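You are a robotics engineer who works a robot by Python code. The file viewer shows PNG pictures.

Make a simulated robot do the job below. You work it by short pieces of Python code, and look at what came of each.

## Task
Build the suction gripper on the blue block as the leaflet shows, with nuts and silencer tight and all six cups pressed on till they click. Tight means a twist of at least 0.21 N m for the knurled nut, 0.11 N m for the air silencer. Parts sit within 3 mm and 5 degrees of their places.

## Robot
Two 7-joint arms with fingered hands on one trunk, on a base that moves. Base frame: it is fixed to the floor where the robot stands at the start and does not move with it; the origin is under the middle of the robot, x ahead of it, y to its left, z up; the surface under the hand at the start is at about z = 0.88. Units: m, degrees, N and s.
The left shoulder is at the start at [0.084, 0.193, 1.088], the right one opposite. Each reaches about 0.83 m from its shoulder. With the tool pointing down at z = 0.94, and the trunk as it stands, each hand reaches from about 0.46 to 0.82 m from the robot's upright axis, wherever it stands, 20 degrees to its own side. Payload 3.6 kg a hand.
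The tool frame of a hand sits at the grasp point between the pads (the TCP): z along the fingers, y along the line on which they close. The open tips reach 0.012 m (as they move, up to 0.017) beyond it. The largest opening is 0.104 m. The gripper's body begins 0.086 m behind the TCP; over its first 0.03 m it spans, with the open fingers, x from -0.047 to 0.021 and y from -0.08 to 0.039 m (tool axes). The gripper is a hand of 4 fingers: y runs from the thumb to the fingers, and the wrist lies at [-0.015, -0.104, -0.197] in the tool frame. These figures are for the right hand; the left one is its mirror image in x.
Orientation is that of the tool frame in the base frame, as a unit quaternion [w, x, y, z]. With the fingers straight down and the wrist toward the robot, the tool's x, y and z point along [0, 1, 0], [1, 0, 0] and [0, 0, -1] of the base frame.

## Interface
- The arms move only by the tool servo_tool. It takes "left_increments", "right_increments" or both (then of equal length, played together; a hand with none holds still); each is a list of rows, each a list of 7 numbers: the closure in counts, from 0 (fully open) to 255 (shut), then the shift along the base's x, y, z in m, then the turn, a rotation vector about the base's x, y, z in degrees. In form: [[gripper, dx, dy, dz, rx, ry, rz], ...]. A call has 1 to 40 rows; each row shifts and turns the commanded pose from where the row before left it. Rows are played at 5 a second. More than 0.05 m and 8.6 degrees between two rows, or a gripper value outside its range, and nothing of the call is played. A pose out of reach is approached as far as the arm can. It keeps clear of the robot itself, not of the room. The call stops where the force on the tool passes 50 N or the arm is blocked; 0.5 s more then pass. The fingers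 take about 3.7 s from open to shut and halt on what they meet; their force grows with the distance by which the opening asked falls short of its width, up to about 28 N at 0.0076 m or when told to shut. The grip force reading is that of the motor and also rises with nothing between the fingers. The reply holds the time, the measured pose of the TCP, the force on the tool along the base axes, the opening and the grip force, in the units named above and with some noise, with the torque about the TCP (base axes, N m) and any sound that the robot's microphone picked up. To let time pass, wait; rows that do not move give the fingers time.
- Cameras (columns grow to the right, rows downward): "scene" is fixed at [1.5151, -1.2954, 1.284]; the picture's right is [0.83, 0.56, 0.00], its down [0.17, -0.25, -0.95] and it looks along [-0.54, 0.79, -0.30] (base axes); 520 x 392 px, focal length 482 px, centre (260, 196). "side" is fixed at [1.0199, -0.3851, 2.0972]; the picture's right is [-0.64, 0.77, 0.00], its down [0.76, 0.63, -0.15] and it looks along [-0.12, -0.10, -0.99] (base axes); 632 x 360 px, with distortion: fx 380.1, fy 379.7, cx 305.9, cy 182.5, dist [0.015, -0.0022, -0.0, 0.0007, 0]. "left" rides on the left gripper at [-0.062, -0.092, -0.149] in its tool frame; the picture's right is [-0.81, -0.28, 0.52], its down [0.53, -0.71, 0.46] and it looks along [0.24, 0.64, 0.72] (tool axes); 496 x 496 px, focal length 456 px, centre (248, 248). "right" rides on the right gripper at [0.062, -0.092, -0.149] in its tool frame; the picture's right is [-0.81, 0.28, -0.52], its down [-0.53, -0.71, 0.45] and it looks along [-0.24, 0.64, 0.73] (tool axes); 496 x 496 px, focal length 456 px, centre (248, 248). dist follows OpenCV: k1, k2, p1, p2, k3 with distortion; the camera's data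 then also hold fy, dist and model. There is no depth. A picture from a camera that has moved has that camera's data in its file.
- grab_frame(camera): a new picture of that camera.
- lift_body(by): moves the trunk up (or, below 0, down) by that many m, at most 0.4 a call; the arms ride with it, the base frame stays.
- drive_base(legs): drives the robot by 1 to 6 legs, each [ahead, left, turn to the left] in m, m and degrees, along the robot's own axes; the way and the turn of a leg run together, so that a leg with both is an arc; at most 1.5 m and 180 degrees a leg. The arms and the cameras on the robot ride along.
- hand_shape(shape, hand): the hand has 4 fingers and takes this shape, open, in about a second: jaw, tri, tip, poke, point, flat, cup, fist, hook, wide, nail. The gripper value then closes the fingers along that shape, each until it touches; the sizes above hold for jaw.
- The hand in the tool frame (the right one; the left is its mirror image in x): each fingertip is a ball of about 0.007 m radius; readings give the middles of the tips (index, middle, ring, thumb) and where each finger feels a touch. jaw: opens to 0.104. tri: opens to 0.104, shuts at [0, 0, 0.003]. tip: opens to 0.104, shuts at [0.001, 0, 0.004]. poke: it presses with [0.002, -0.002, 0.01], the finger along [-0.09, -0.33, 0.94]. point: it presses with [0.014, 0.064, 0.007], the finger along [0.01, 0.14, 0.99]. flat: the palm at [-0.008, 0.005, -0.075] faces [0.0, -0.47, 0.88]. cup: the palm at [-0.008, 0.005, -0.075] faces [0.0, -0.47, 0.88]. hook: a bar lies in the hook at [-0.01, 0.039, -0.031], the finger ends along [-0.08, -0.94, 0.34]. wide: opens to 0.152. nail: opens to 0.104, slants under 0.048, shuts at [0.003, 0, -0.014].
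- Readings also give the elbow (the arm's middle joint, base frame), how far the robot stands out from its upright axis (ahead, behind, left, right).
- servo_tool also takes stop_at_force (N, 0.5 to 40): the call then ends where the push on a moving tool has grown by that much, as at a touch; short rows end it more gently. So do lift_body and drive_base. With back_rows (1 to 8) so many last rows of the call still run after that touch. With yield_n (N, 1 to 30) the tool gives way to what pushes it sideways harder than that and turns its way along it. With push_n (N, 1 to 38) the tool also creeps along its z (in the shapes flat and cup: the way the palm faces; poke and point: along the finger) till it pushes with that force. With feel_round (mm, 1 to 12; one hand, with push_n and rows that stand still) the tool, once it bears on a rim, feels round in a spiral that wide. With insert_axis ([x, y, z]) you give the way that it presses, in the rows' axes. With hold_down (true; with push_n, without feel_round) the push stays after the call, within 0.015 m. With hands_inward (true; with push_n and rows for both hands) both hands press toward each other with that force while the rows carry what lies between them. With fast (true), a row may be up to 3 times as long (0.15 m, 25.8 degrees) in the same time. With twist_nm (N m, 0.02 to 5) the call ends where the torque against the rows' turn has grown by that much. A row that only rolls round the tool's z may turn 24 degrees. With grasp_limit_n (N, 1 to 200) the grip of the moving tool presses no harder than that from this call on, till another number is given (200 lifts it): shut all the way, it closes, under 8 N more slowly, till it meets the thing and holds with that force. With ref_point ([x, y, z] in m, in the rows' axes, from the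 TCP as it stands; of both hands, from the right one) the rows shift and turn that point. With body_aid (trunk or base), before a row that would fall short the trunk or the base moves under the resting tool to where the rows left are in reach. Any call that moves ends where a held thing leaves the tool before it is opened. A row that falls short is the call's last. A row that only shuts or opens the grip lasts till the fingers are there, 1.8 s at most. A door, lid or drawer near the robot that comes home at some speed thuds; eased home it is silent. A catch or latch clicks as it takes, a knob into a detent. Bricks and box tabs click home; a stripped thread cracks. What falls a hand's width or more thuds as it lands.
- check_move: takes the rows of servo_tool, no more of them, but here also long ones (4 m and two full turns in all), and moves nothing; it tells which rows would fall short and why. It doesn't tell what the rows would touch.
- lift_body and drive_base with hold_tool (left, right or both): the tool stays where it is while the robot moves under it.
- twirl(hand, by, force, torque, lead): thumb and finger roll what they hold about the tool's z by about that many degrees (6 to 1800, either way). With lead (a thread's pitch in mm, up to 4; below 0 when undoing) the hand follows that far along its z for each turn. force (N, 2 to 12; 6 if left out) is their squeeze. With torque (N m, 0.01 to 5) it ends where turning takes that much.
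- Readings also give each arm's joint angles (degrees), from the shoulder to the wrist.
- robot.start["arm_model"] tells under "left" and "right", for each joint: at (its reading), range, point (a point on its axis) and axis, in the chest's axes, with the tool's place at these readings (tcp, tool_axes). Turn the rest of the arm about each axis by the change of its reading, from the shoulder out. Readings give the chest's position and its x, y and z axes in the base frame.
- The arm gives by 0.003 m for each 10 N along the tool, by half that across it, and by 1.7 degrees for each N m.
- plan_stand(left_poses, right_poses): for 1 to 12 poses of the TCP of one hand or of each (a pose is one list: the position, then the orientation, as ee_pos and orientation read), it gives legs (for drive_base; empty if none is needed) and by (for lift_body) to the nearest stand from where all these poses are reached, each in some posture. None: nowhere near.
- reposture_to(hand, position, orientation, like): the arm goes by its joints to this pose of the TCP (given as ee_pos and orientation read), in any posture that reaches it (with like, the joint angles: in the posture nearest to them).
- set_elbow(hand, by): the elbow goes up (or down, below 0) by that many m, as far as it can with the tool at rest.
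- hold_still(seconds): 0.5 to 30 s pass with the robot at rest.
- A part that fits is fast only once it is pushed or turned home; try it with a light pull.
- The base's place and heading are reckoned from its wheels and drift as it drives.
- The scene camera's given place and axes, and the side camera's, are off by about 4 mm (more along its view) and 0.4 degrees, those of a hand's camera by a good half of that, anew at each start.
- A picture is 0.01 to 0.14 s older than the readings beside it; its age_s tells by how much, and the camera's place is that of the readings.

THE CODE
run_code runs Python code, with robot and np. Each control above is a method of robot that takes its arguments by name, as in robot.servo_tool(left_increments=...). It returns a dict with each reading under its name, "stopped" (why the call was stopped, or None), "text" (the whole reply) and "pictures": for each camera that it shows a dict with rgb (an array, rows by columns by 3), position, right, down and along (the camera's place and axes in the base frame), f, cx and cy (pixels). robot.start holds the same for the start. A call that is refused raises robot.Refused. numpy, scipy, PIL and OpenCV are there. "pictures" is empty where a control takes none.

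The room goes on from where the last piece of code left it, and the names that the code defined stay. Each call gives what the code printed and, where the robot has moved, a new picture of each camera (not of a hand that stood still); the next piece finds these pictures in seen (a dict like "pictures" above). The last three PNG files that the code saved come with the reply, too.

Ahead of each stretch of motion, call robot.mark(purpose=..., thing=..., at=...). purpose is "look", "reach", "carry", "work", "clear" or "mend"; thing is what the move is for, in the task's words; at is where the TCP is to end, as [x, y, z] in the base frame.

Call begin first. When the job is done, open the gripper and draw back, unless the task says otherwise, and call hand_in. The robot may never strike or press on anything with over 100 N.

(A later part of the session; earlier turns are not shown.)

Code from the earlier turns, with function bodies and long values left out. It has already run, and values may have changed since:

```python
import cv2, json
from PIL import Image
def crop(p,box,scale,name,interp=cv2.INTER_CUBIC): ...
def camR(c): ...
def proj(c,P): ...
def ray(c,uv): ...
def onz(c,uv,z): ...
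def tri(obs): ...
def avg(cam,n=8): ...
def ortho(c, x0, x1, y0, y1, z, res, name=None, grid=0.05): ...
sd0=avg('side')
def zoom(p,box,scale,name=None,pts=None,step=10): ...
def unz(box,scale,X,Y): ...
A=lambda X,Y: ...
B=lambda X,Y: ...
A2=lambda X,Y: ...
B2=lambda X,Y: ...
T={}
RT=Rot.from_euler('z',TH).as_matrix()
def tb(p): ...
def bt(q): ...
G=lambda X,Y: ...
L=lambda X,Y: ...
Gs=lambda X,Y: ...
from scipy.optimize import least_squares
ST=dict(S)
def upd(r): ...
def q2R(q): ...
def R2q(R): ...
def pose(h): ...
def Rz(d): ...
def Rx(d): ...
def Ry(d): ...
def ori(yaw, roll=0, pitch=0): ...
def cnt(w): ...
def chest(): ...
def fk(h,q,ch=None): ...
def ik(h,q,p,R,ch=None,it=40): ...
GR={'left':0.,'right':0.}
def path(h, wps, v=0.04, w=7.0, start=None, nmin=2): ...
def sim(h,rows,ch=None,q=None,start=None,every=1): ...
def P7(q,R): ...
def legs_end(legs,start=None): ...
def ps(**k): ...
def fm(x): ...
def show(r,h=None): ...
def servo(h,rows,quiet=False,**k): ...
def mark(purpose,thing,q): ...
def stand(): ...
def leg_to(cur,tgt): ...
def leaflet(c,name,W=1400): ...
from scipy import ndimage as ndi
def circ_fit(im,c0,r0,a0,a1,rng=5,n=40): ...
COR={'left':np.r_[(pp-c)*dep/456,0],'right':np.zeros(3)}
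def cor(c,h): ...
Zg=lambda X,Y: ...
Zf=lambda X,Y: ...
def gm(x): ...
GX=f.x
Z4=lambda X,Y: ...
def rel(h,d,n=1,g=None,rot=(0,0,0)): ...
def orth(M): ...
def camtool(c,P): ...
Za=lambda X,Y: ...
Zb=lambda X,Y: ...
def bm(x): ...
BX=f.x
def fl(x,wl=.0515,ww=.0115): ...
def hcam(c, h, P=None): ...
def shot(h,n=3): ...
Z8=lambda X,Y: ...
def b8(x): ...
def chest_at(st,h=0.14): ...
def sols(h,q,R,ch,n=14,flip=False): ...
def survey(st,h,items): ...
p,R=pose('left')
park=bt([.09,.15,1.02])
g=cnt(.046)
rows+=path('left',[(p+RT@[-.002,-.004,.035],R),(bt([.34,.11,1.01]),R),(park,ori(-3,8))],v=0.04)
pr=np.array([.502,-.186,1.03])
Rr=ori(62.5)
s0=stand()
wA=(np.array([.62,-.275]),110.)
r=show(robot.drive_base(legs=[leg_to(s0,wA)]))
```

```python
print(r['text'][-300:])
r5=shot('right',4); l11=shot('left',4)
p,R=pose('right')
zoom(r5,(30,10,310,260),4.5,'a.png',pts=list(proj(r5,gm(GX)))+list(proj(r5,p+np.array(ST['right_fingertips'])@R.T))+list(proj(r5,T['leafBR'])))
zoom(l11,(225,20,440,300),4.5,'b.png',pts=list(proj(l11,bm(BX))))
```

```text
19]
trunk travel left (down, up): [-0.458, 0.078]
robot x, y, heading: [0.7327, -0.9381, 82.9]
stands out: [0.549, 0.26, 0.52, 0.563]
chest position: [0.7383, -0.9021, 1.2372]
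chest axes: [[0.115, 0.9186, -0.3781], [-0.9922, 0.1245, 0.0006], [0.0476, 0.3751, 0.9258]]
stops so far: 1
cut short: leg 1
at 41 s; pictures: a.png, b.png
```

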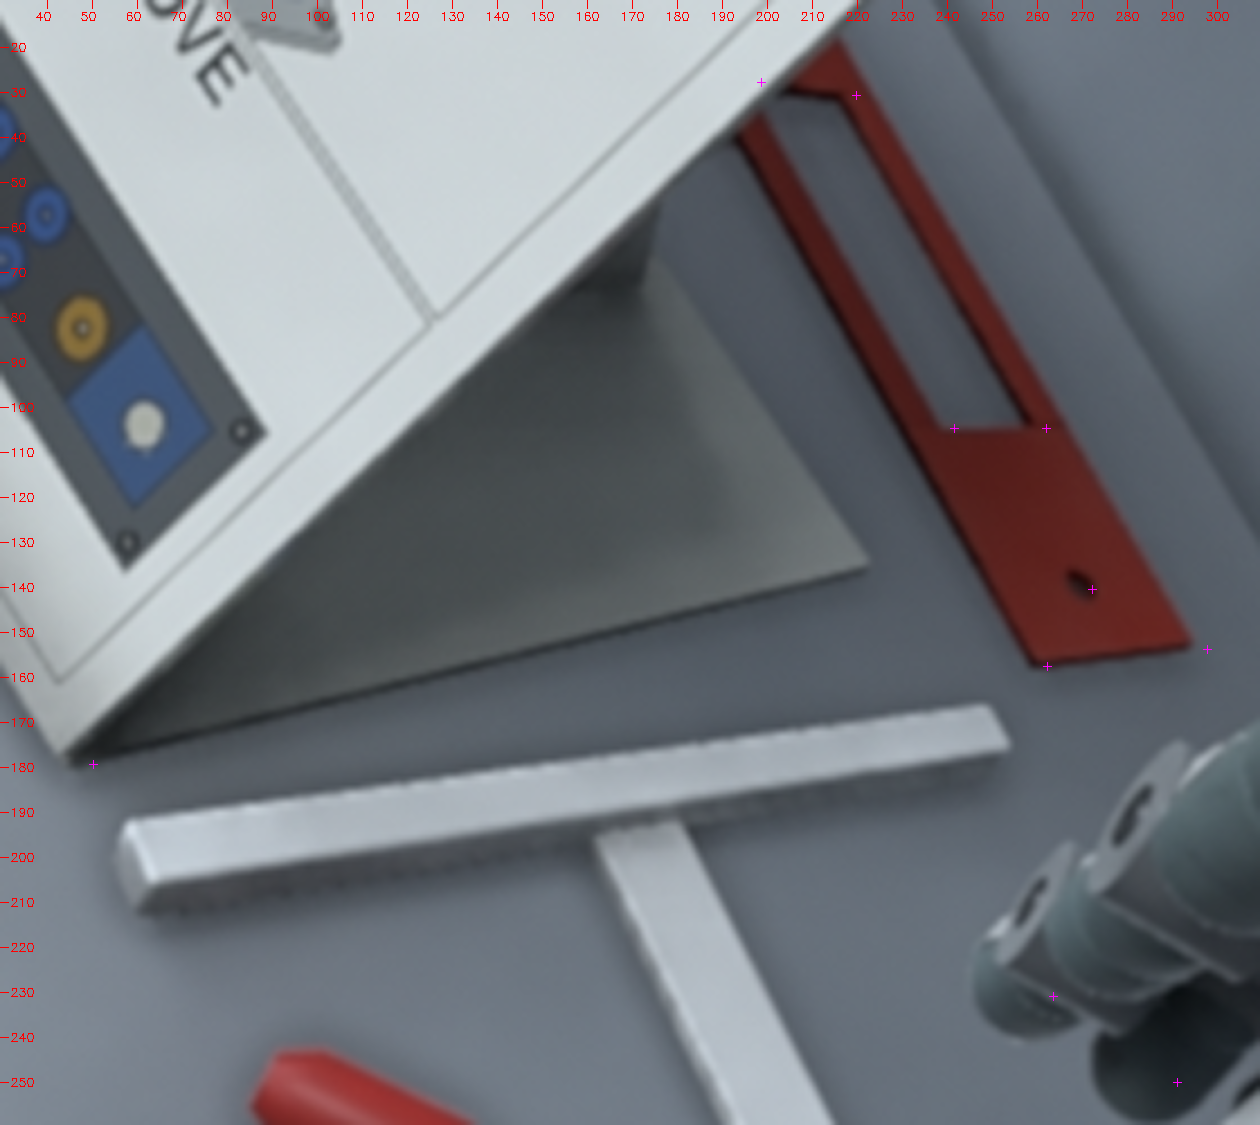

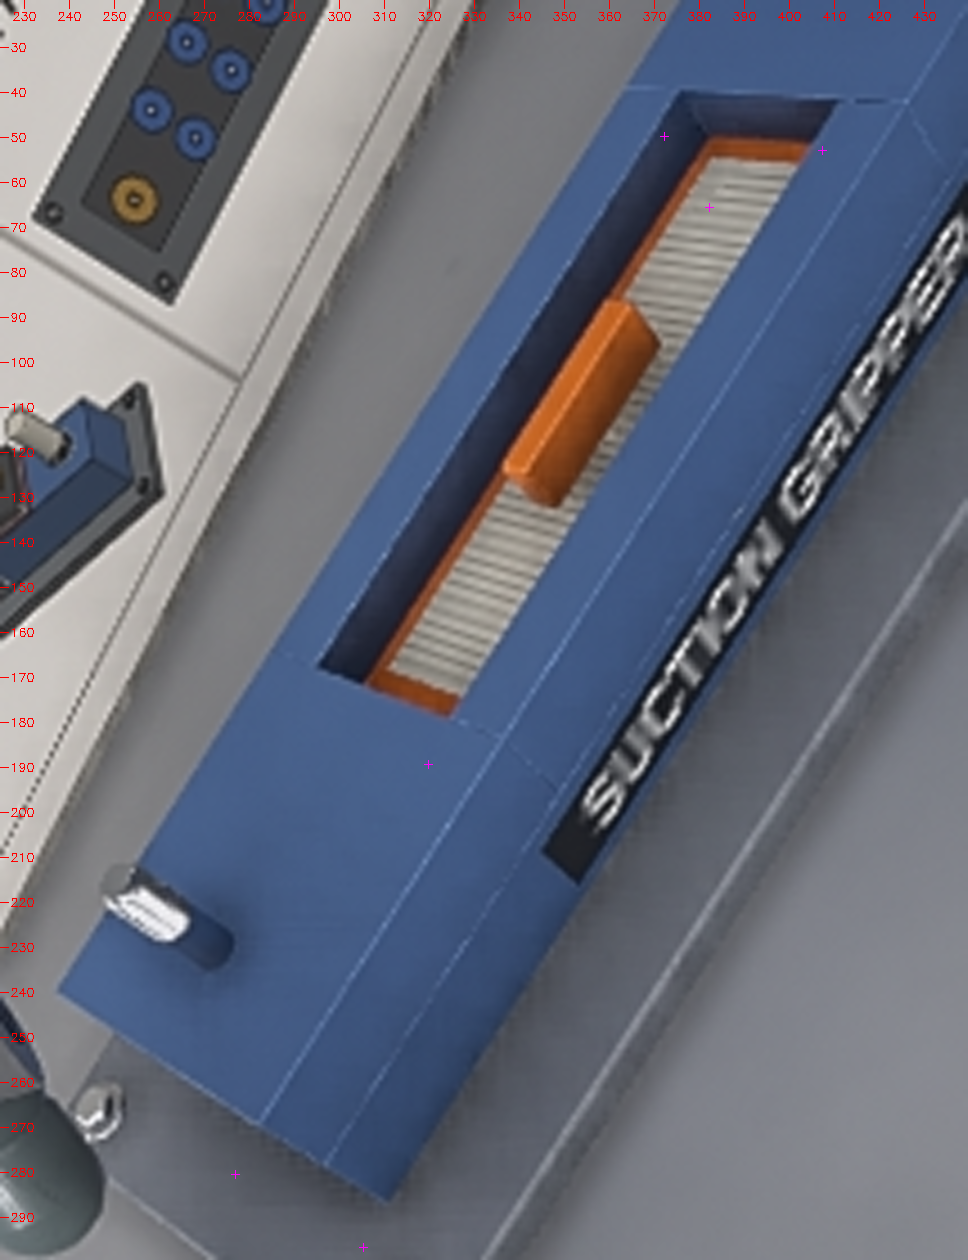

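```python
c,rr,e=circ_fit(r5['rgb'],(257.5,228),12.5,70,200,rng=3); print(c,rr,e)
COR['right']=np.array([.0029,.0018,0]); r5=hcam(r5,'right')
Z5=lambda X,Y:unz((30,10),4.5,X,Y)
og5=np.array([Z5(1036,661),Z5(1193,641),Z5(941,429),Z5(1038,428),Z5(841,92),Z5(1080,583)]); ig=[0,1,4,5,6,8]
f=least_squares(lambda x:(proj(r5,gm(np.r_[x,.884,.028,.003,.056,.016,.105])[ig])-og5).ravel(),[.44,.517,0]); print(f.x,np.abs(f.fun).max()); GX=np.r_[f.x,.884,.028,.003,.056,.016,.105]
print('hole',tb(gm(GX)[8]),'leafBR',tb(onz(r5,Z5(72,766),.881)),'H end',tb(onz(r5,Z5(1000,727),.891)),'easel',tb(onz(r5,Z5(868,566),.883)))
Z11=lambda X,Y:unz((225,20),4.5,X,Y)
def blk(x,Q): return bt(np.atleast_2d(np.array(Q,float))@Rz(x[2]).T+[x[0],x[1],x[3]])
Q11=[[.056,-.016,0],[.056,.016,0],[-.056,.016,0],[-.056,-.016,0],[-.125,.028,0],[-.125,-.028,0]]
o11=np.array([Z11(840,100),Z11(680,91),Z11(317,665),Z11(452,719),Z11(57,990),Z11(260,1123)])
f=least_squares(lambda x:(proj(l11,blk(x,Q11))-o11).ravel(),[.42,.13,0,.926]); print('block',f.x,np.abs(f.fun).max()); BL=f.x
LQ=np.array([T['leafTL'],T['leafTR'],T['leafBR'],T['leafBL']])+RT@[.003,0,.005]
aa,bb=np.meshgrid(np.linspace(0,1,60),np.linspace(0,1,45)); LP=LQ[0]+aa.reshape(-1,1)*(LQ[1]-LQ[0])+bb.reshape(-1,1)*(LQ[3]-LQ[0])
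SPH=[([.062,-.092,-.149],.022,'cam'),([.06,-.115,-.17],.02,'cable'),([-.015,-.104,-.197],.06,'wrist'),([-.015,-.07,-.15],.045,'flange'),([-.012,-.02,-.09],.04,'palm'),([0,-.04,-.05],.025,'thumb'),([-.01,.03,-.05],.03,'knuck')]
def clear(h,out):
    best=(9,)
    for i,(p,R,q,pts) in enumerate(out):
        C=[(p+R@(np.array(c)*[1 if h=='right' else -1,1,1]),r,n) for c,r,n in SPH]+[((pts[3]+pts[5])/2,.078,'bulb'),(pts[3],.07,'elbow')]
        for c,r,n in C:
            d=np.linalg.norm(LP-c,axis=1).min()-r
            if d<best[0]: best=(round(d,3),i,n)
    return best
Rd=ori(128); tipP=np.array([.014,.064,.007]); hole=gm(GX)[8]
pd=hole-Rd@tipP
rows=path('right',[(pd+RT@[.04,-.04,.07],Rd),(pd+[0,0,.015],Rd)],v=0.035)
o=sim('right',rows,every=3); print(clear('right',o)); print(robot.check_move(right_increments=rows+rel('right',[0,0,-.02]))['text'])
```

```text
[258.0281 228.088 ] 12.160758538080161 0.04562175449898911
[0.4399 0.5156 0.8286] 0.794857536347763
hole [0.5449 0.5171 0.884 ] leafBR [0.5649 0.2691 0.881 ] H end [0.5854 0.4601 0.891 ] easel [0.5352 0.4555 0.883 ]
block [0.4218 0.1259 0.594  0.9284] 0.49446733726344405
0 tcp [0.732 0.27  1.03 ] elb [1.041 0.029 1.187] wr [0.811 0.2   1.227] [ 80.  74. -53. 117.  72. -64.  22.] 0.0
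3 tcp [0.686 0.362 1.006] elb [0.967 0.09  1.153] wr [0.763 0.29  1.203] [ 85.  56. -56.  93.  67. -65.  13.] 0.0
6 tcp [0.634 0.436 0.96 ] elb [0.876 0.126 1.138] wr [0.711 0.363 1.157] [ 89.  38. -58.  65.  64. -59.   3.] 0.0001
9 tcp [0.595 0.475 0.906] elb [0.78  0.136 1.138] wr [0.671 0.402 1.103] [ 92.  20. -58.  32.  68. -50. -14.] 0.0
(np.float64(0.03), 9, 'cam')
every row is in reach
right fingertips at the last pose, as now bent (base frame): [[1.022, -0.19, 0.882], [1.038, -0.186, 0.881], [1.055, -0.183, 0.885], [1.05, -0.304, 0.884]]
at 41 s; pictures: scene, side
```

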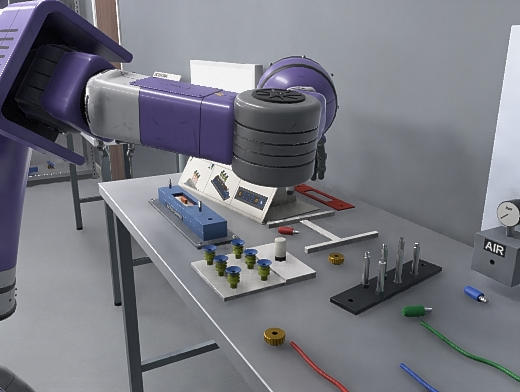

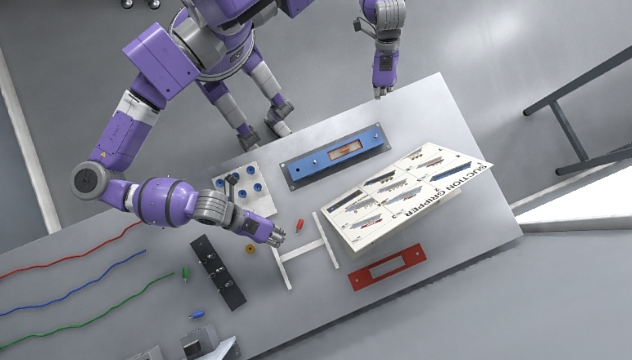

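```python
mark('reach','gasket',pd)
show(robot.hand_shape(shape='point',hand='right'),'right')
t0=np.array(ST['right_fingertips'][0]); pd=hole+[0,0,.007]-Rd@t0
rows=path('right',[(pd+RT@[.04,-.04,.07],Rd),(pd+[0,0,.010],Rd)],v=0.035)
r=servo('right',rows)
r6=shot('right',4); p,R=pose('right')
zoom(r6,(150,100,340,320),5,'a.png',pts=list(proj(r6,gm(GX)))+list(proj(r6,p+np.array(ST['right_fingertips'])@R.T)))
```

```text
t 43.1 stopped None
right tcp [0.7375 0.2569 1.0309] y [-0.644  0.765  0.002] z [-0.001  0.002 -1.   ] F [0.1 0.4 0.4] T [ 0.   -0.02  0.02] w 0.0 gf 0.1
  q [78.8, 77.0, -53.0, 119.9, 72.6, -62.5, 22.5] elb [1.05 0.02 1.19] tips [[0.0138, 0.0666, -0.0017], [-0.0102, -0.008, -0.0533], [-0.0255, -0.01, -0.0596], [0.0186, 0.0326, -0.0281]]
   {'trunk travel left (down, up)': [-0.458, 0.078], 'robot x, y, heading': [0.7327, -0.9382, 83.0], 'stands out': [0.539, 0.26, 0.521, 0.562], 'chest position': [0.7393, -0.9032, 1.2375], 'stops so far': 1}
t 45.9 stopped None
right tcp [0.5962 0.4718 0.8988] y [-0.619  0.786 -0.004] z [ 0.    -0.004 -1.   ] F [-0.1 -0.3  0.3] T [ 0.03  0.   -0.05] w 0.0962 gf 0.0
  q [90.9, 19.9, -57.3, 31.6, 67.5, -49.5, -14.8] elb [0.779 0.137 1.134] tips [[0.0141, 0.0627, -0.0001], [-0.0094, -0.0073, -0.0579], [-0.0245, -0.0099, -0.064], [0.0175, 0.0306, -0.0267]]
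   {"right joints allow a turn about the tool's z of": [60.0, 0.0], 'trunk travel left (down, up)': [-0.458, 0.078], 'robot x, y, heading': [0.7327, -0.9382, 83.0], 'stands out': [0.787, 0.26, 0.521, 0.354], 'chest position': [0.7394, -0.9031, 1.2375], 'stops so far': 1}
at 46 s; pictures: scene, right, side, a.png
```

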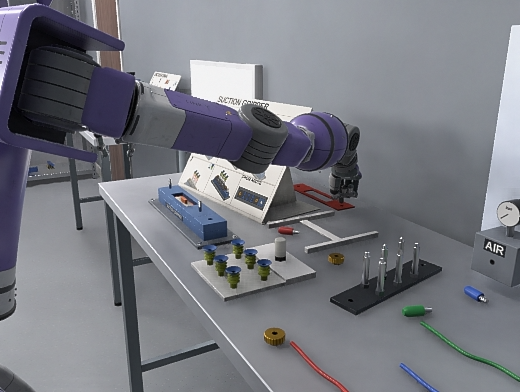

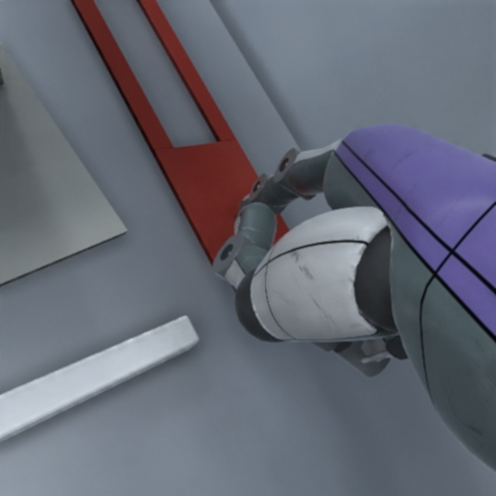

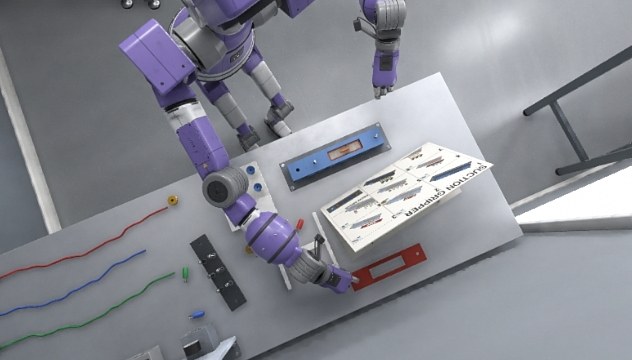

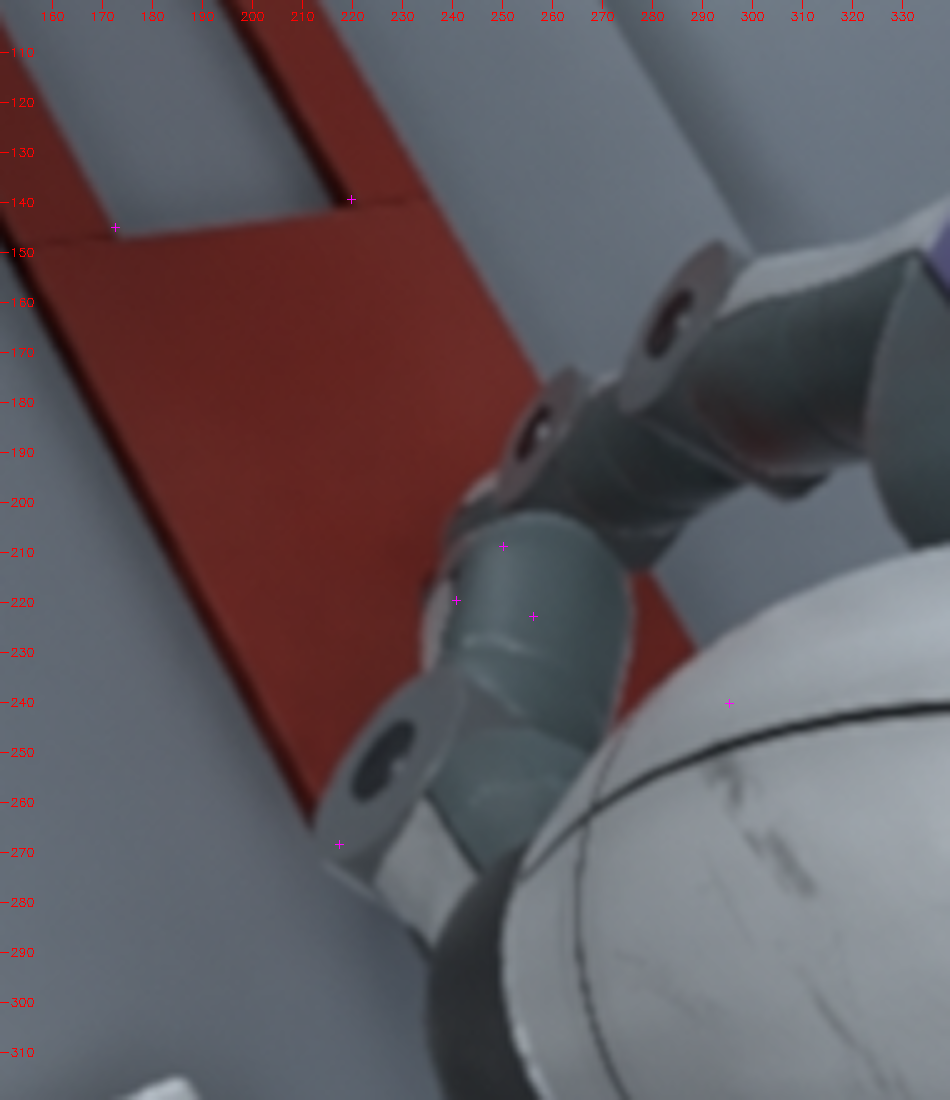

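```python
mark('work','gasket',pd+RT@[.24,-.004,0])
r=servo('right',rel('right',[-.0006,.0036,-.004],1)+rel('right',[0,0,-.009],3),stop_at_force=2.5)
p,R=pose('right'); print(tb(p+R@ST['right_fingertips'][0]))
```

```text
t 47.3 stopped stopped in row 4 (right hand): the force on the tool changed by as much as was asked; the commanded pose now lies on the row's line, as far along as the tool got
right tcp [0.5959 0.478  0.8897] y [-0.617  0.787 -0.004] z [ 0.002 -0.003 -1.   ] F [ 0.1 -0.2  0.3] T [ 0.04  0.01 -0.02] w 0.0962 gf 0.1
  q [91.9, 16.6, -56.0, 24.0, 69.1, -47.6, -20.2] elb [0.762 0.134 1.138] tips [[0.0126, 0.0629, 0.0004], [-0.0094, -0.0073, -0.0579], [-0.0245, -0.0099, -0.064], [0.0175, 0.0306, -0.0267]]
   {'right_touch': [[0.0187, 0.0671, 0.0058], None, None, None], "right joints allow a turn about the tool's z of": [0.0, 0.0], 'trunk travel left (down, up)': [-0.458, 0.079], 'robot x, y, heading': [0.7326, -0.9382, 83.0], 'stands out': [0.791, 0.26, 0.521, 0.346], 'chest position': [0.7392, -0.9032, 1.2374], 'stops so far': 1, 'stopped in row 4 (right hand)': "the force on the tool changed by as much as was asked; the commanded pose now lies on the row's line, as far along as the tool got"}
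[0.5472 0.5197 0.8891]
at 47 s; pictures: scene, right, side
```

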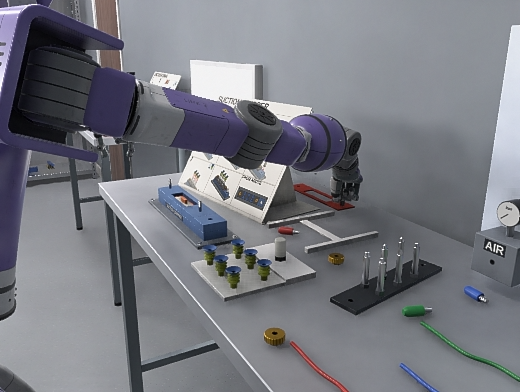

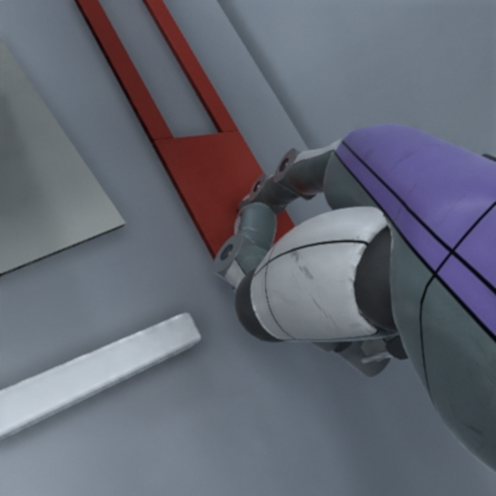

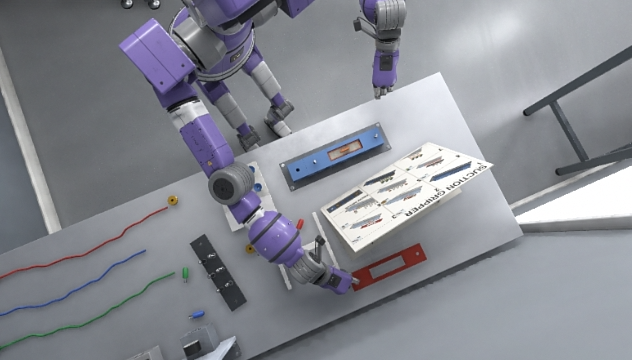

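```python
p,R=pose('right')
rows=path('right',[(p+RT@[.238,-.008,0],R)],v=0.018)
r=servo('right',rows,push_n=3)
sd3=avg('side',3); r7=shot('right',4)
```

```text
t 50.8 stopped None
right tcp [0.8311 0.4694 0.8879] y [-0.62   0.784  0.017] z [-0.014  0.01  -1.   ] F [-3.7 -0.9  7. ] T [0.28 0.39 0.19] w 0.0962 gf 0.0
  q [81.2, 42.4, -42.5, 35.2, 81.8, -55.2, -42.7] elb [0.909 0.112 1.121] tips [[0.014, 0.0624, -0.0003], [-0.0094, -0.0073, -0.0579], [-0.0245, -0.0099, -0.064], [0.0175, 0.0306, -0.0267]]
   {'right_touch': [[0.0138, 0.0655, 0.0052], None, None, None], "right joints allow a turn about the tool's z of": [100.0, 0.0], 'trunk travel left (down, up)': [-0.458, 0.079], 'robot x, y, heading': [0.7327, -0.9382, 83.0], 'stands out': [0.705, 0.26, 0.522, 0.553], 'chest position': [0.737, -0.904, 1.2371], 'stops so far': 1}
at 51 s; pictures: scene, right, side
```

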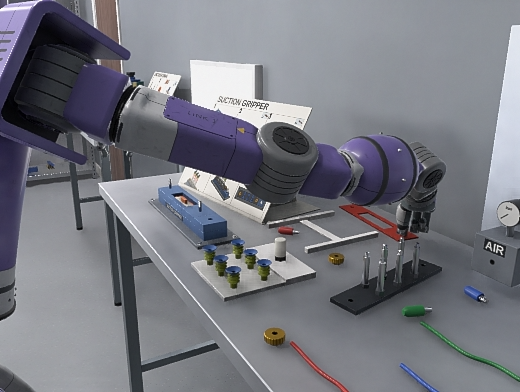

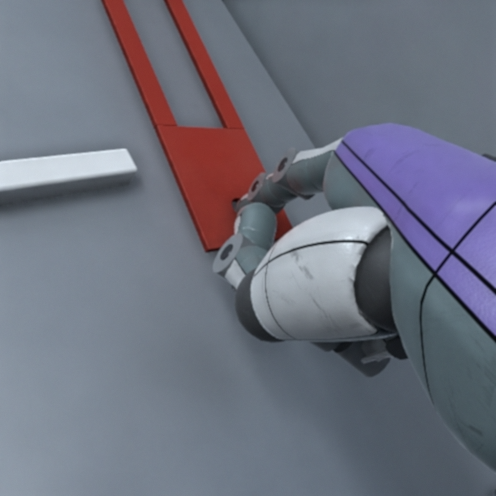

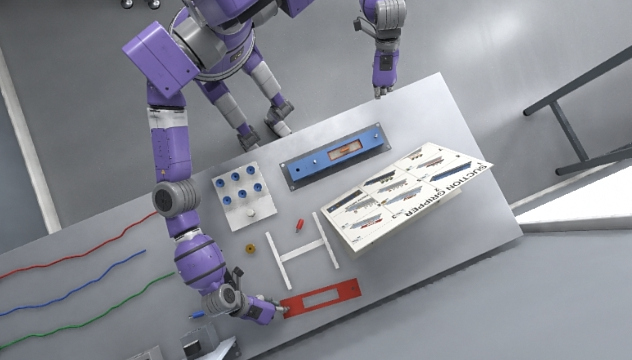

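```python
def orthoT(c,u0,u1,v0,v1,z,res,name=None,grid=0.02):
    us=np.arange(u0,u1,res); vs=np.arange(v1,v0,-res); U,V=np.meshgrid(us,vs)
    uv=proj(c,bt(np.stack([U.ravel(),V.ravel(),np.full(U.size,z)],1))).astype(np.float32)
    im=np.ascontiguousarray(cv2.remap(c['rgb'],uv[:,0].reshape(U.shape),uv[:,1].reshape(U.shape),cv2.INTER_CUBIC)); raw=im.copy()
    if grid:
        for g in np.arange(np.ceil(u0/grid)*grid,u1,grid):
            a=int(round((g-u0)/res)); cv2.line(im,(a,0),(a,10),(255,0,0),1); cv2.putText(im,'%.2f'%g,(a-14,22),0,0.4,(255,0,0),1)
        for g in np.arange(np.ceil(v0/grid)*grid,v1,grid):
            a=int(round((v1-g)/res)); cv2.line(im,(0,a),(10,a),(255,0,0),1); cv2.putText(im,'%.2f'%g,(12,a+4),0,0.4,(255,0,0),1)
    if name: Image.fromarray(im).save(name)
    return raw,U,V
def redrect(c,box,z):
    im,U,V=orthoT(c,*box,z,.0005); f=im.astype(float); m=(f[...,0]-f[...,1])>.5*np.percentile(f[...,0]-f[...,1],90)
    lab,n=ndi.label(m); m=lab==(np.bincount(lab.ravel())[1:].argmax()+1)
    m=ndi.binary_fill_holes(m); X=np.stack([U[m],V[m]],1); c0=X.mean(0); w,v=np.linalg.eigh(np.cov(X.T))
    return c0,(np.degrees(np.arctan2(v[1,1],v[0,1]))+90)%180-90,np.sqrt(12*w)
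print(redrect(sd0,(.28,.6,.47,.59),.879)); g1=redrect(sd3,(.5,.83,.46,.6),.879); print(g1)
orthoT(sd3,.5,.85,.42,.62,.879,.0003,'a.png')
zoom(r7,(90,0,300,270),4,'b.png')
```

```text
(array([0.4402, 0.5171]), np.float64(0.00262418619254845), array([0.0546, 0.2508]))
(array([0.6656, 0.5209]), np.float64(-7.3129930423651786), array([0.0567, 0.2399]))
at 51 s; pictures: a.png, b.png
```

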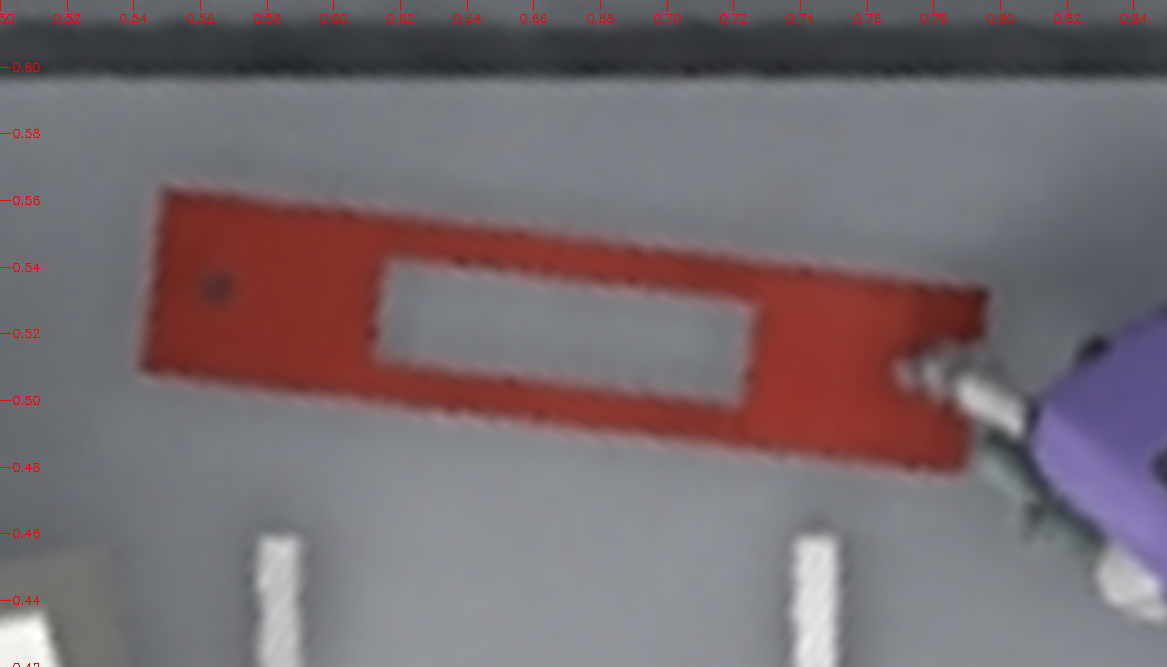

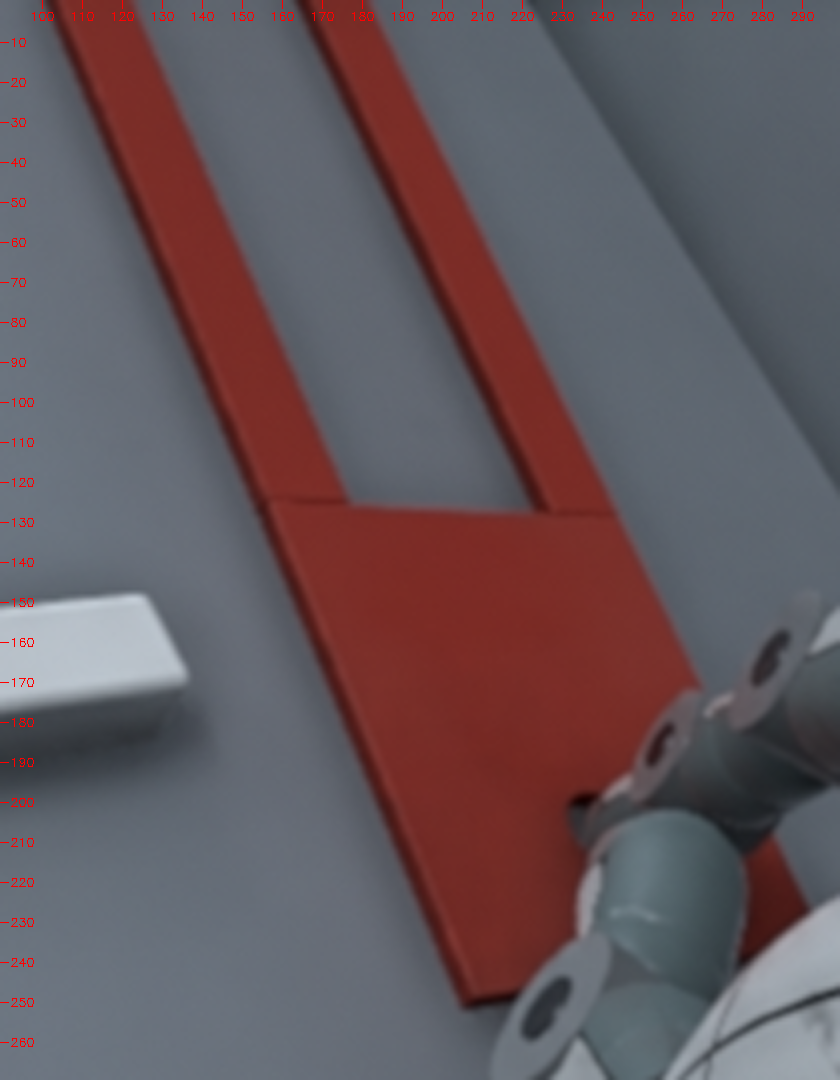

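```python
GX[:3]=[.6695,.520,-6.6]
Rg=ori(90+GX[2]); rail=blk(GX,[0,-.022,0])[0]
mark('reach','gasket',rail)
p,R=pose('right')
rows=path('right',[(p+RT@[-.003,0,.02],R),(rail+RT@[.05,-.012,.04],ori(97)),(rail+RT@[0,-.003,.03],Rg)],v=0.035)
o=sim('right',rows,every=4); print(clear('right',o))
r=servo('right',rows)
show(robot.hand_shape(shape='nail',hand='right'),'right')
r=servo('right',rel('right',[0,0,-.012],3,g=cnt(.024))+rel('right',[0,0,0],1,g=cnt(.024)))
r8=shot('right',4); p,R=pose('right')
zoom(r8,(0,150,340,496),3.5,'a.png',pts=list(proj(r8,gm(GX)))+list(proj(r8,p+np.array(ST['right_fingertips'])@R.T)),step=20)
```

```text
0 tcp [0.83  0.469 0.902] elb [0.914 0.107 1.126] wr [0.909 0.395 1.098] [ 82.  44. -43.  38.  81. -56. -40.] 0.0
4 tcp [0.748 0.481 0.923] elb [0.895 0.114 1.125] wr [0.789 0.383 1.12 ] [ 84.  41. -52.  55.  54. -55.  15.] 0.0
8 tcp [0.667 0.495 0.914] elb [0.801 0.132 1.131] wr [0.67  0.39  1.111] [ 90.  24. -57.  42.  34. -61.  45.] 0.0
(np.float64(0.026), 8, 'cable')
t 53.0 stopped None
right tcp [0.67   0.4946 0.9087] y [ 0.121  0.992 -0.02 ] z [-0.   -0.02 -1.  ] F [ 0.2 -0.2 -0.3] T [0.02 0.   0.03] w 0.0 gf 0.1
  q [89.2, 22.9, -55.2, 40.2, 33.2, -61.6, 44.2] elb [0.796 0.132 1.126] tips [[0.014, 0.0626, -0.0005], [-0.0094, -0.0073, -0.0579], [-0.0245, -0.0099, -0.064], [0.0175, 0.0306, -0.0267]]
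   {"right joints allow a turn about the tool's z of": [20.0, -40.0], 'trunk travel left (down, up)': [-0.458, 0.079], 'robot x, y, heading': [0.7327, -0.9382, 83.0], 'stands out': [0.789, 0.26, 0.521, 0.373], 'chest position': [0.7391, -0.9023, 1.237], 'stops so far': 1}
t 53.9 stopped None
right tcp [0.6701 0.4947 0.9089] y [ 0.124  0.992 -0.018] z [-0.001 -0.018 -1.   ] F [ 0.1  0.  -0.2] T [0.02 0.01 0.  ] w 0.0944 gf 0.0
  q [89.1, 23.0, -55.2, 40.4, 33.2, -61.6, 44.2] elb [0.796 0.132 1.126] tips [[-0.0003, 0.0584, 0.002], [-0.0078, -0.0034, -0.0471], [-0.0246, -0.0076, -0.0567], [0.0011, -0.0566, 0.0032]]
   {'trunk travel left (down, up)': [-0.458, 0.079], 'robot x, y, heading': [0.7326, -0.9382, 83.0], 'stands out': [0.781, 0.26, 0.521, 0.373], 'chest position': [0.7391, -0.9023, 1.237], 'stops so far': 1}
t 55.3 stopped None
right tcp [0.6695 0.4947 0.8971] y [ 0.124  0.992 -0.018] z [-0.001 -0.018 -1.   ] F [-0.1  0.9  0.3] T [0.02 0.01 0.02] w 0.0364 gf 0.0
  q [88.6, 22.1, -55.2, 38.2, 32.8, -59.7, 44.0] elb [0.791 0.132 1.125] tips [[0.0022, 0.0217, -0.0148], [-0.0078, -0.0034, -0.0471], [-0.0252, -0.0078, -0.0553], [0.0017, -0.0232, -0.0152]]
   {"right joints allow a turn about the tool's z of": [20.0, -30.0], 'trunk travel left (down, up)': [-0.458, 0.079], 'robot x, y, heading': [0.7326, -0.9382, 83.0], 'stands out': [0.78, 0.26, 0.521, 0.37], 'chest position': [0.7391, -0.9023, 1.237], 'stops so far': 1}
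at 55 s; pictures: scene, right, side, a.png
```

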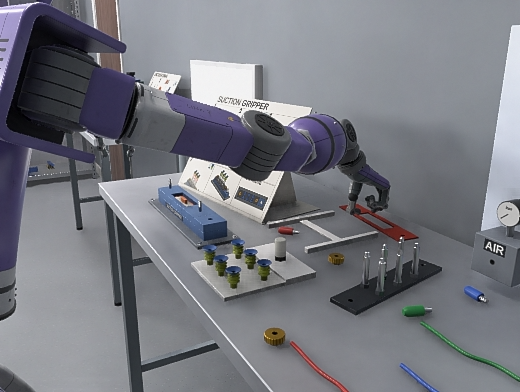

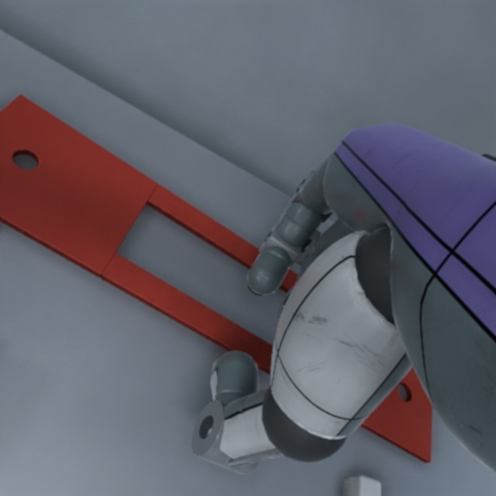

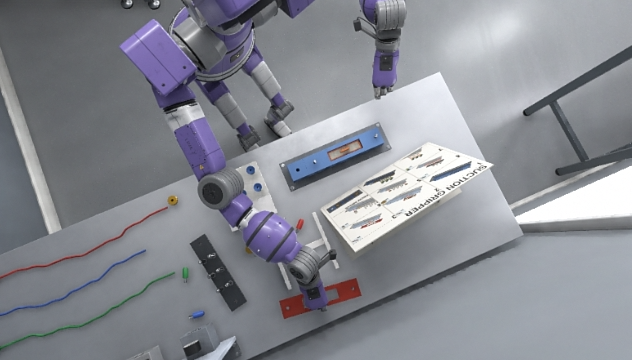

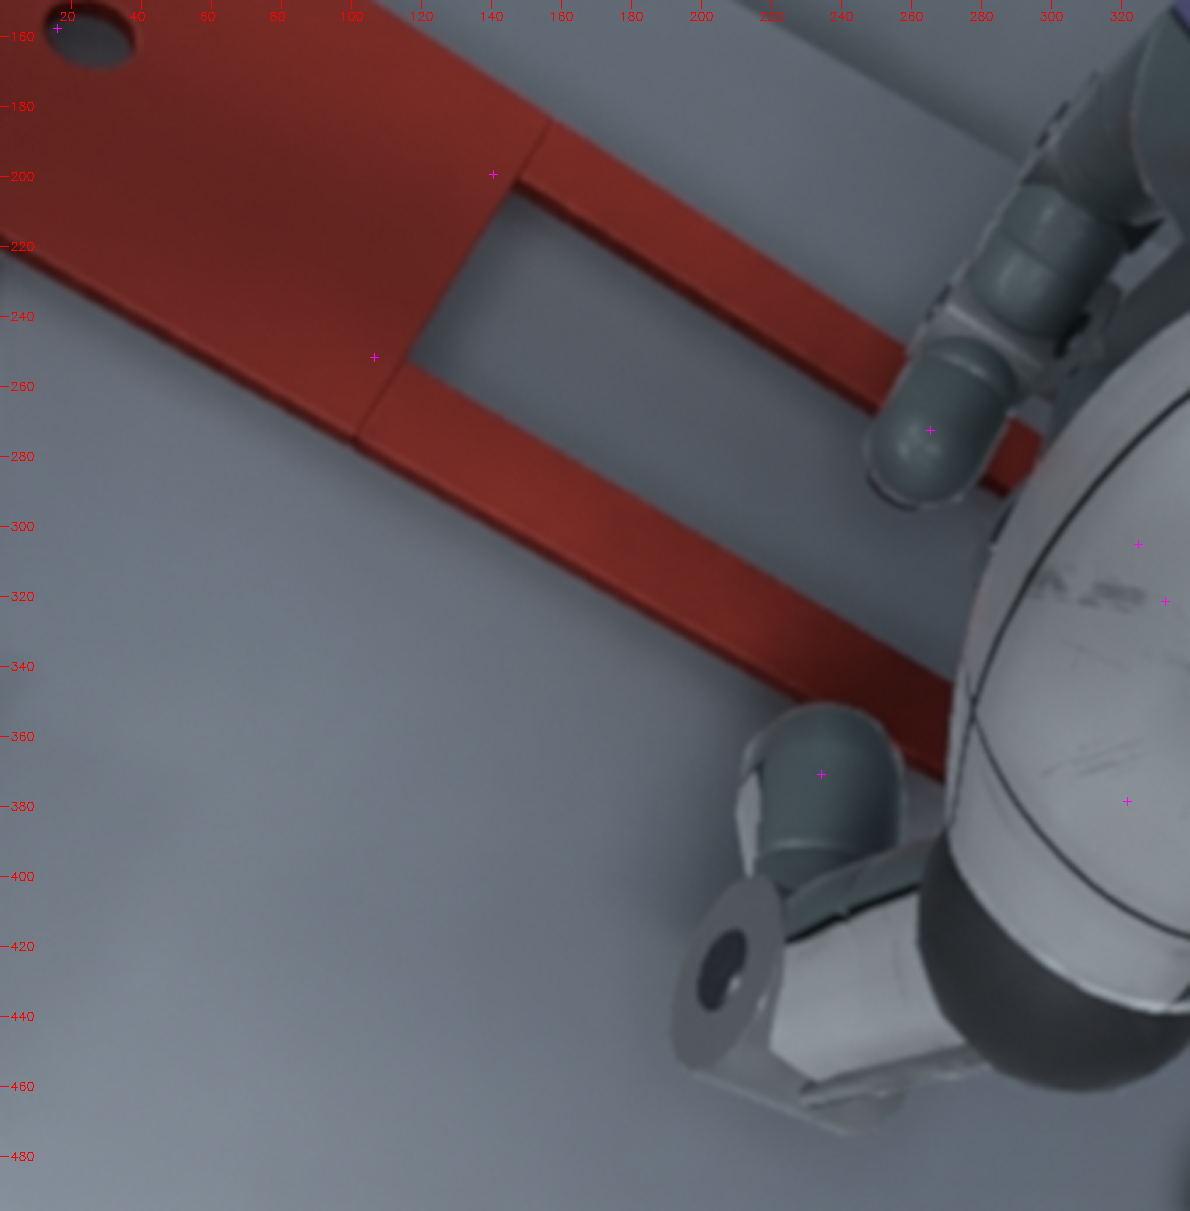

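```python
def settle(t=0.5): return upd(robot.hold_still(seconds=t))
def seg(a,b,n): 
    a=np.array(a,float);b=np.array(b,float); t=np.linspace(.06,.94,n)[:,None]; return np.hstack([a+t*(b-a),np.tile((b-a)/np.linalg.norm(b-a),(n,1))])
def cir(c,r,n,a0=0,a1=360):
    a=np.radians(np.linspace(a0,a1,n,endpoint=(a1-a0)<360)); z=np.zeros(n)
    return np.hstack([np.array(c)+r*np.stack([np.cos(a),np.sin(a),z],1),np.stack([-np.sin(a),np.cos(a),z],1)])
def edgefit(c,model,x0,chan=None,mask=None,rngs=(10,5,3,2),thr=2.,prior=None,name=None,box=None,sc=3,sig=1.0):
    # model(x) -> N x 6 (point, tangent) in the base frame
    im=c['rgb'].astype(np.float32); G=im if chan is None else chan(im)[...,None]
    x=np.array(x0,float); H,W=im.shape[:2]
    for rg in rngs:
        M=model(x); uv=proj(c,M[:,:3]); t=proj(c,M[:,:3]+1e-4*M[:,3:])-uv; t/=np.linalg.norm(t,axis=1)[:,None]; nr=np.stack([-t[:,1],t[:,0]],1)
        ok=(uv[:,0]>3)&(uv[:,0]<W-4)&(uv[:,1]>3)&(uv[:,1]<H-4)
        if mask is not None: ok&=~mask[np.clip(uv[:,1].round().astype(int),0,H-1),np.clip(uv[:,0].round().astype(int),0,W-1)]
        s=np.arange(-rg-2,rg+2.01,.25); X=uv[:,0:1]+nr[:,0:1]*s; Y=uv[:,1:2]+nr[:,1:2]*s
        pr=np.stack([ndi.map_coordinates(G[...,k],[Y,X],order=1,mode='nearest') for k in range(G.shape[2])],2)
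        d=np.linalg.norm(ndi.gaussian_filter1d(pr,sig*3,axis=1,order=1),axis=2)*4; d[:,:8]=0; d[:,-8:]=0
        i=d.argmax(1); st=d.max(1); ok&=(st>thr)&(i>8)&(i<len(s)-9); E=uv+nr*s[i][:,None]
        def res(y):
            e=((proj(c,model(y)[ok,:3])-E[ok])*nr[ok]).sum(1)
            return e if prior is None else np.r_[e,prior(y)]
        f=least_squares(res,x,loss='cauchy',f_scale=max(.6,rg/4),x_scale='jac'); x=f.x
    if name:
        box=box or (0,0,W,H); z=zoom(c,box,sc,step=20); uv=proj(c,model(x)[:,:3])
        for (u,v),k in zip(uv,ok):
            if abs(u)<3000 and abs(v)<3000: cv2.circle(z,(int(round((u-box[0]+.5)*sc-.5)),int(round((v-box[1]+.5)*sc-.5))),1,(0,255,0) if k else (255,0,255),-1)
        Image.fromarray(z).save(name)
    return x,int(ok.sum()),float(np.median(np.abs(f.fun)))
def place(E,x,rp=(0,0)):
    R=RT@Rz(x[2])@Rx(rp[0])@Ry(rp[1]); return np.hstack([E[:,:3]@R.T+bt([x[0],x[1],x[3]]),E[:,3:]@R.T])
def polymask(pts):
    m=np.zeros((496,496),np.uint8); cv2.fillPoly(m,[np.array(pts,np.int32)],1); return m>0
MRn=polymask([(496,150),(400,115),(340,125),(295,180),(240,270),(240,300),(265,310),(262,345),(205,345),(185,450),(240,480),(330,470),(352,435),(410,365),(430,410),(496,496)])
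def gedges(hr=.0052,t=.003):
    return np.vstack([seg([-.125,.028,0],[.125,.028,0],60),seg([-.125,-.028,-t],[.125,-.028,-t],60),seg([-.125,-.028,0],[-.125,.028,0],16),seg([.125,-.028,0],[.125,.028,0],16),
      seg([-.056,-.016,0],[.056,-.016,0],30),seg([-.056,.016,-t],[.056,.016,-t],30),seg([-.056,-.016,0],[-.056,.014,0],12),cir([-.105,0,0],hr,14,200,340),cir([-.105,0,-t],hr,14,20,160),cir([.105,0,0],hr,8,150,280)])
redc=lambda im:(im[...,0]-im[...,1])/(im.sum(2)+30)*200
settle(); r8=shot('right',4); p,R=pose('right'); print(ST['right_width'],ST['right_fingertips'])
x,n,e=edgefit(r8,lambda x:place(gedges(x[4]),x),[.673,.5195,-6.6,.884,.0052],redc,MRn,name='a.png',sc=2.4); print(x,n,e)
print([tb(p+R@t) for t in np.array(ST['right_fingertips'])[[0,3]]])
```

```text
0.0238 [[0.003, 0.0172, -0.0144], [-0.0078, -0.0044, -0.0482], [-0.0257, -0.0074, -0.0558], [0.0025, -0.0201, -0.0146]]
[ 0.6727  0.5227 -6.3853  0.8829  0.0047] 157 0.4658181396896425
[array([0.6688, 0.5125, 0.9112]), array([0.6647, 0.4754, 0.9121])]
at 56 s; pictures: scene, right, side, a.png
```

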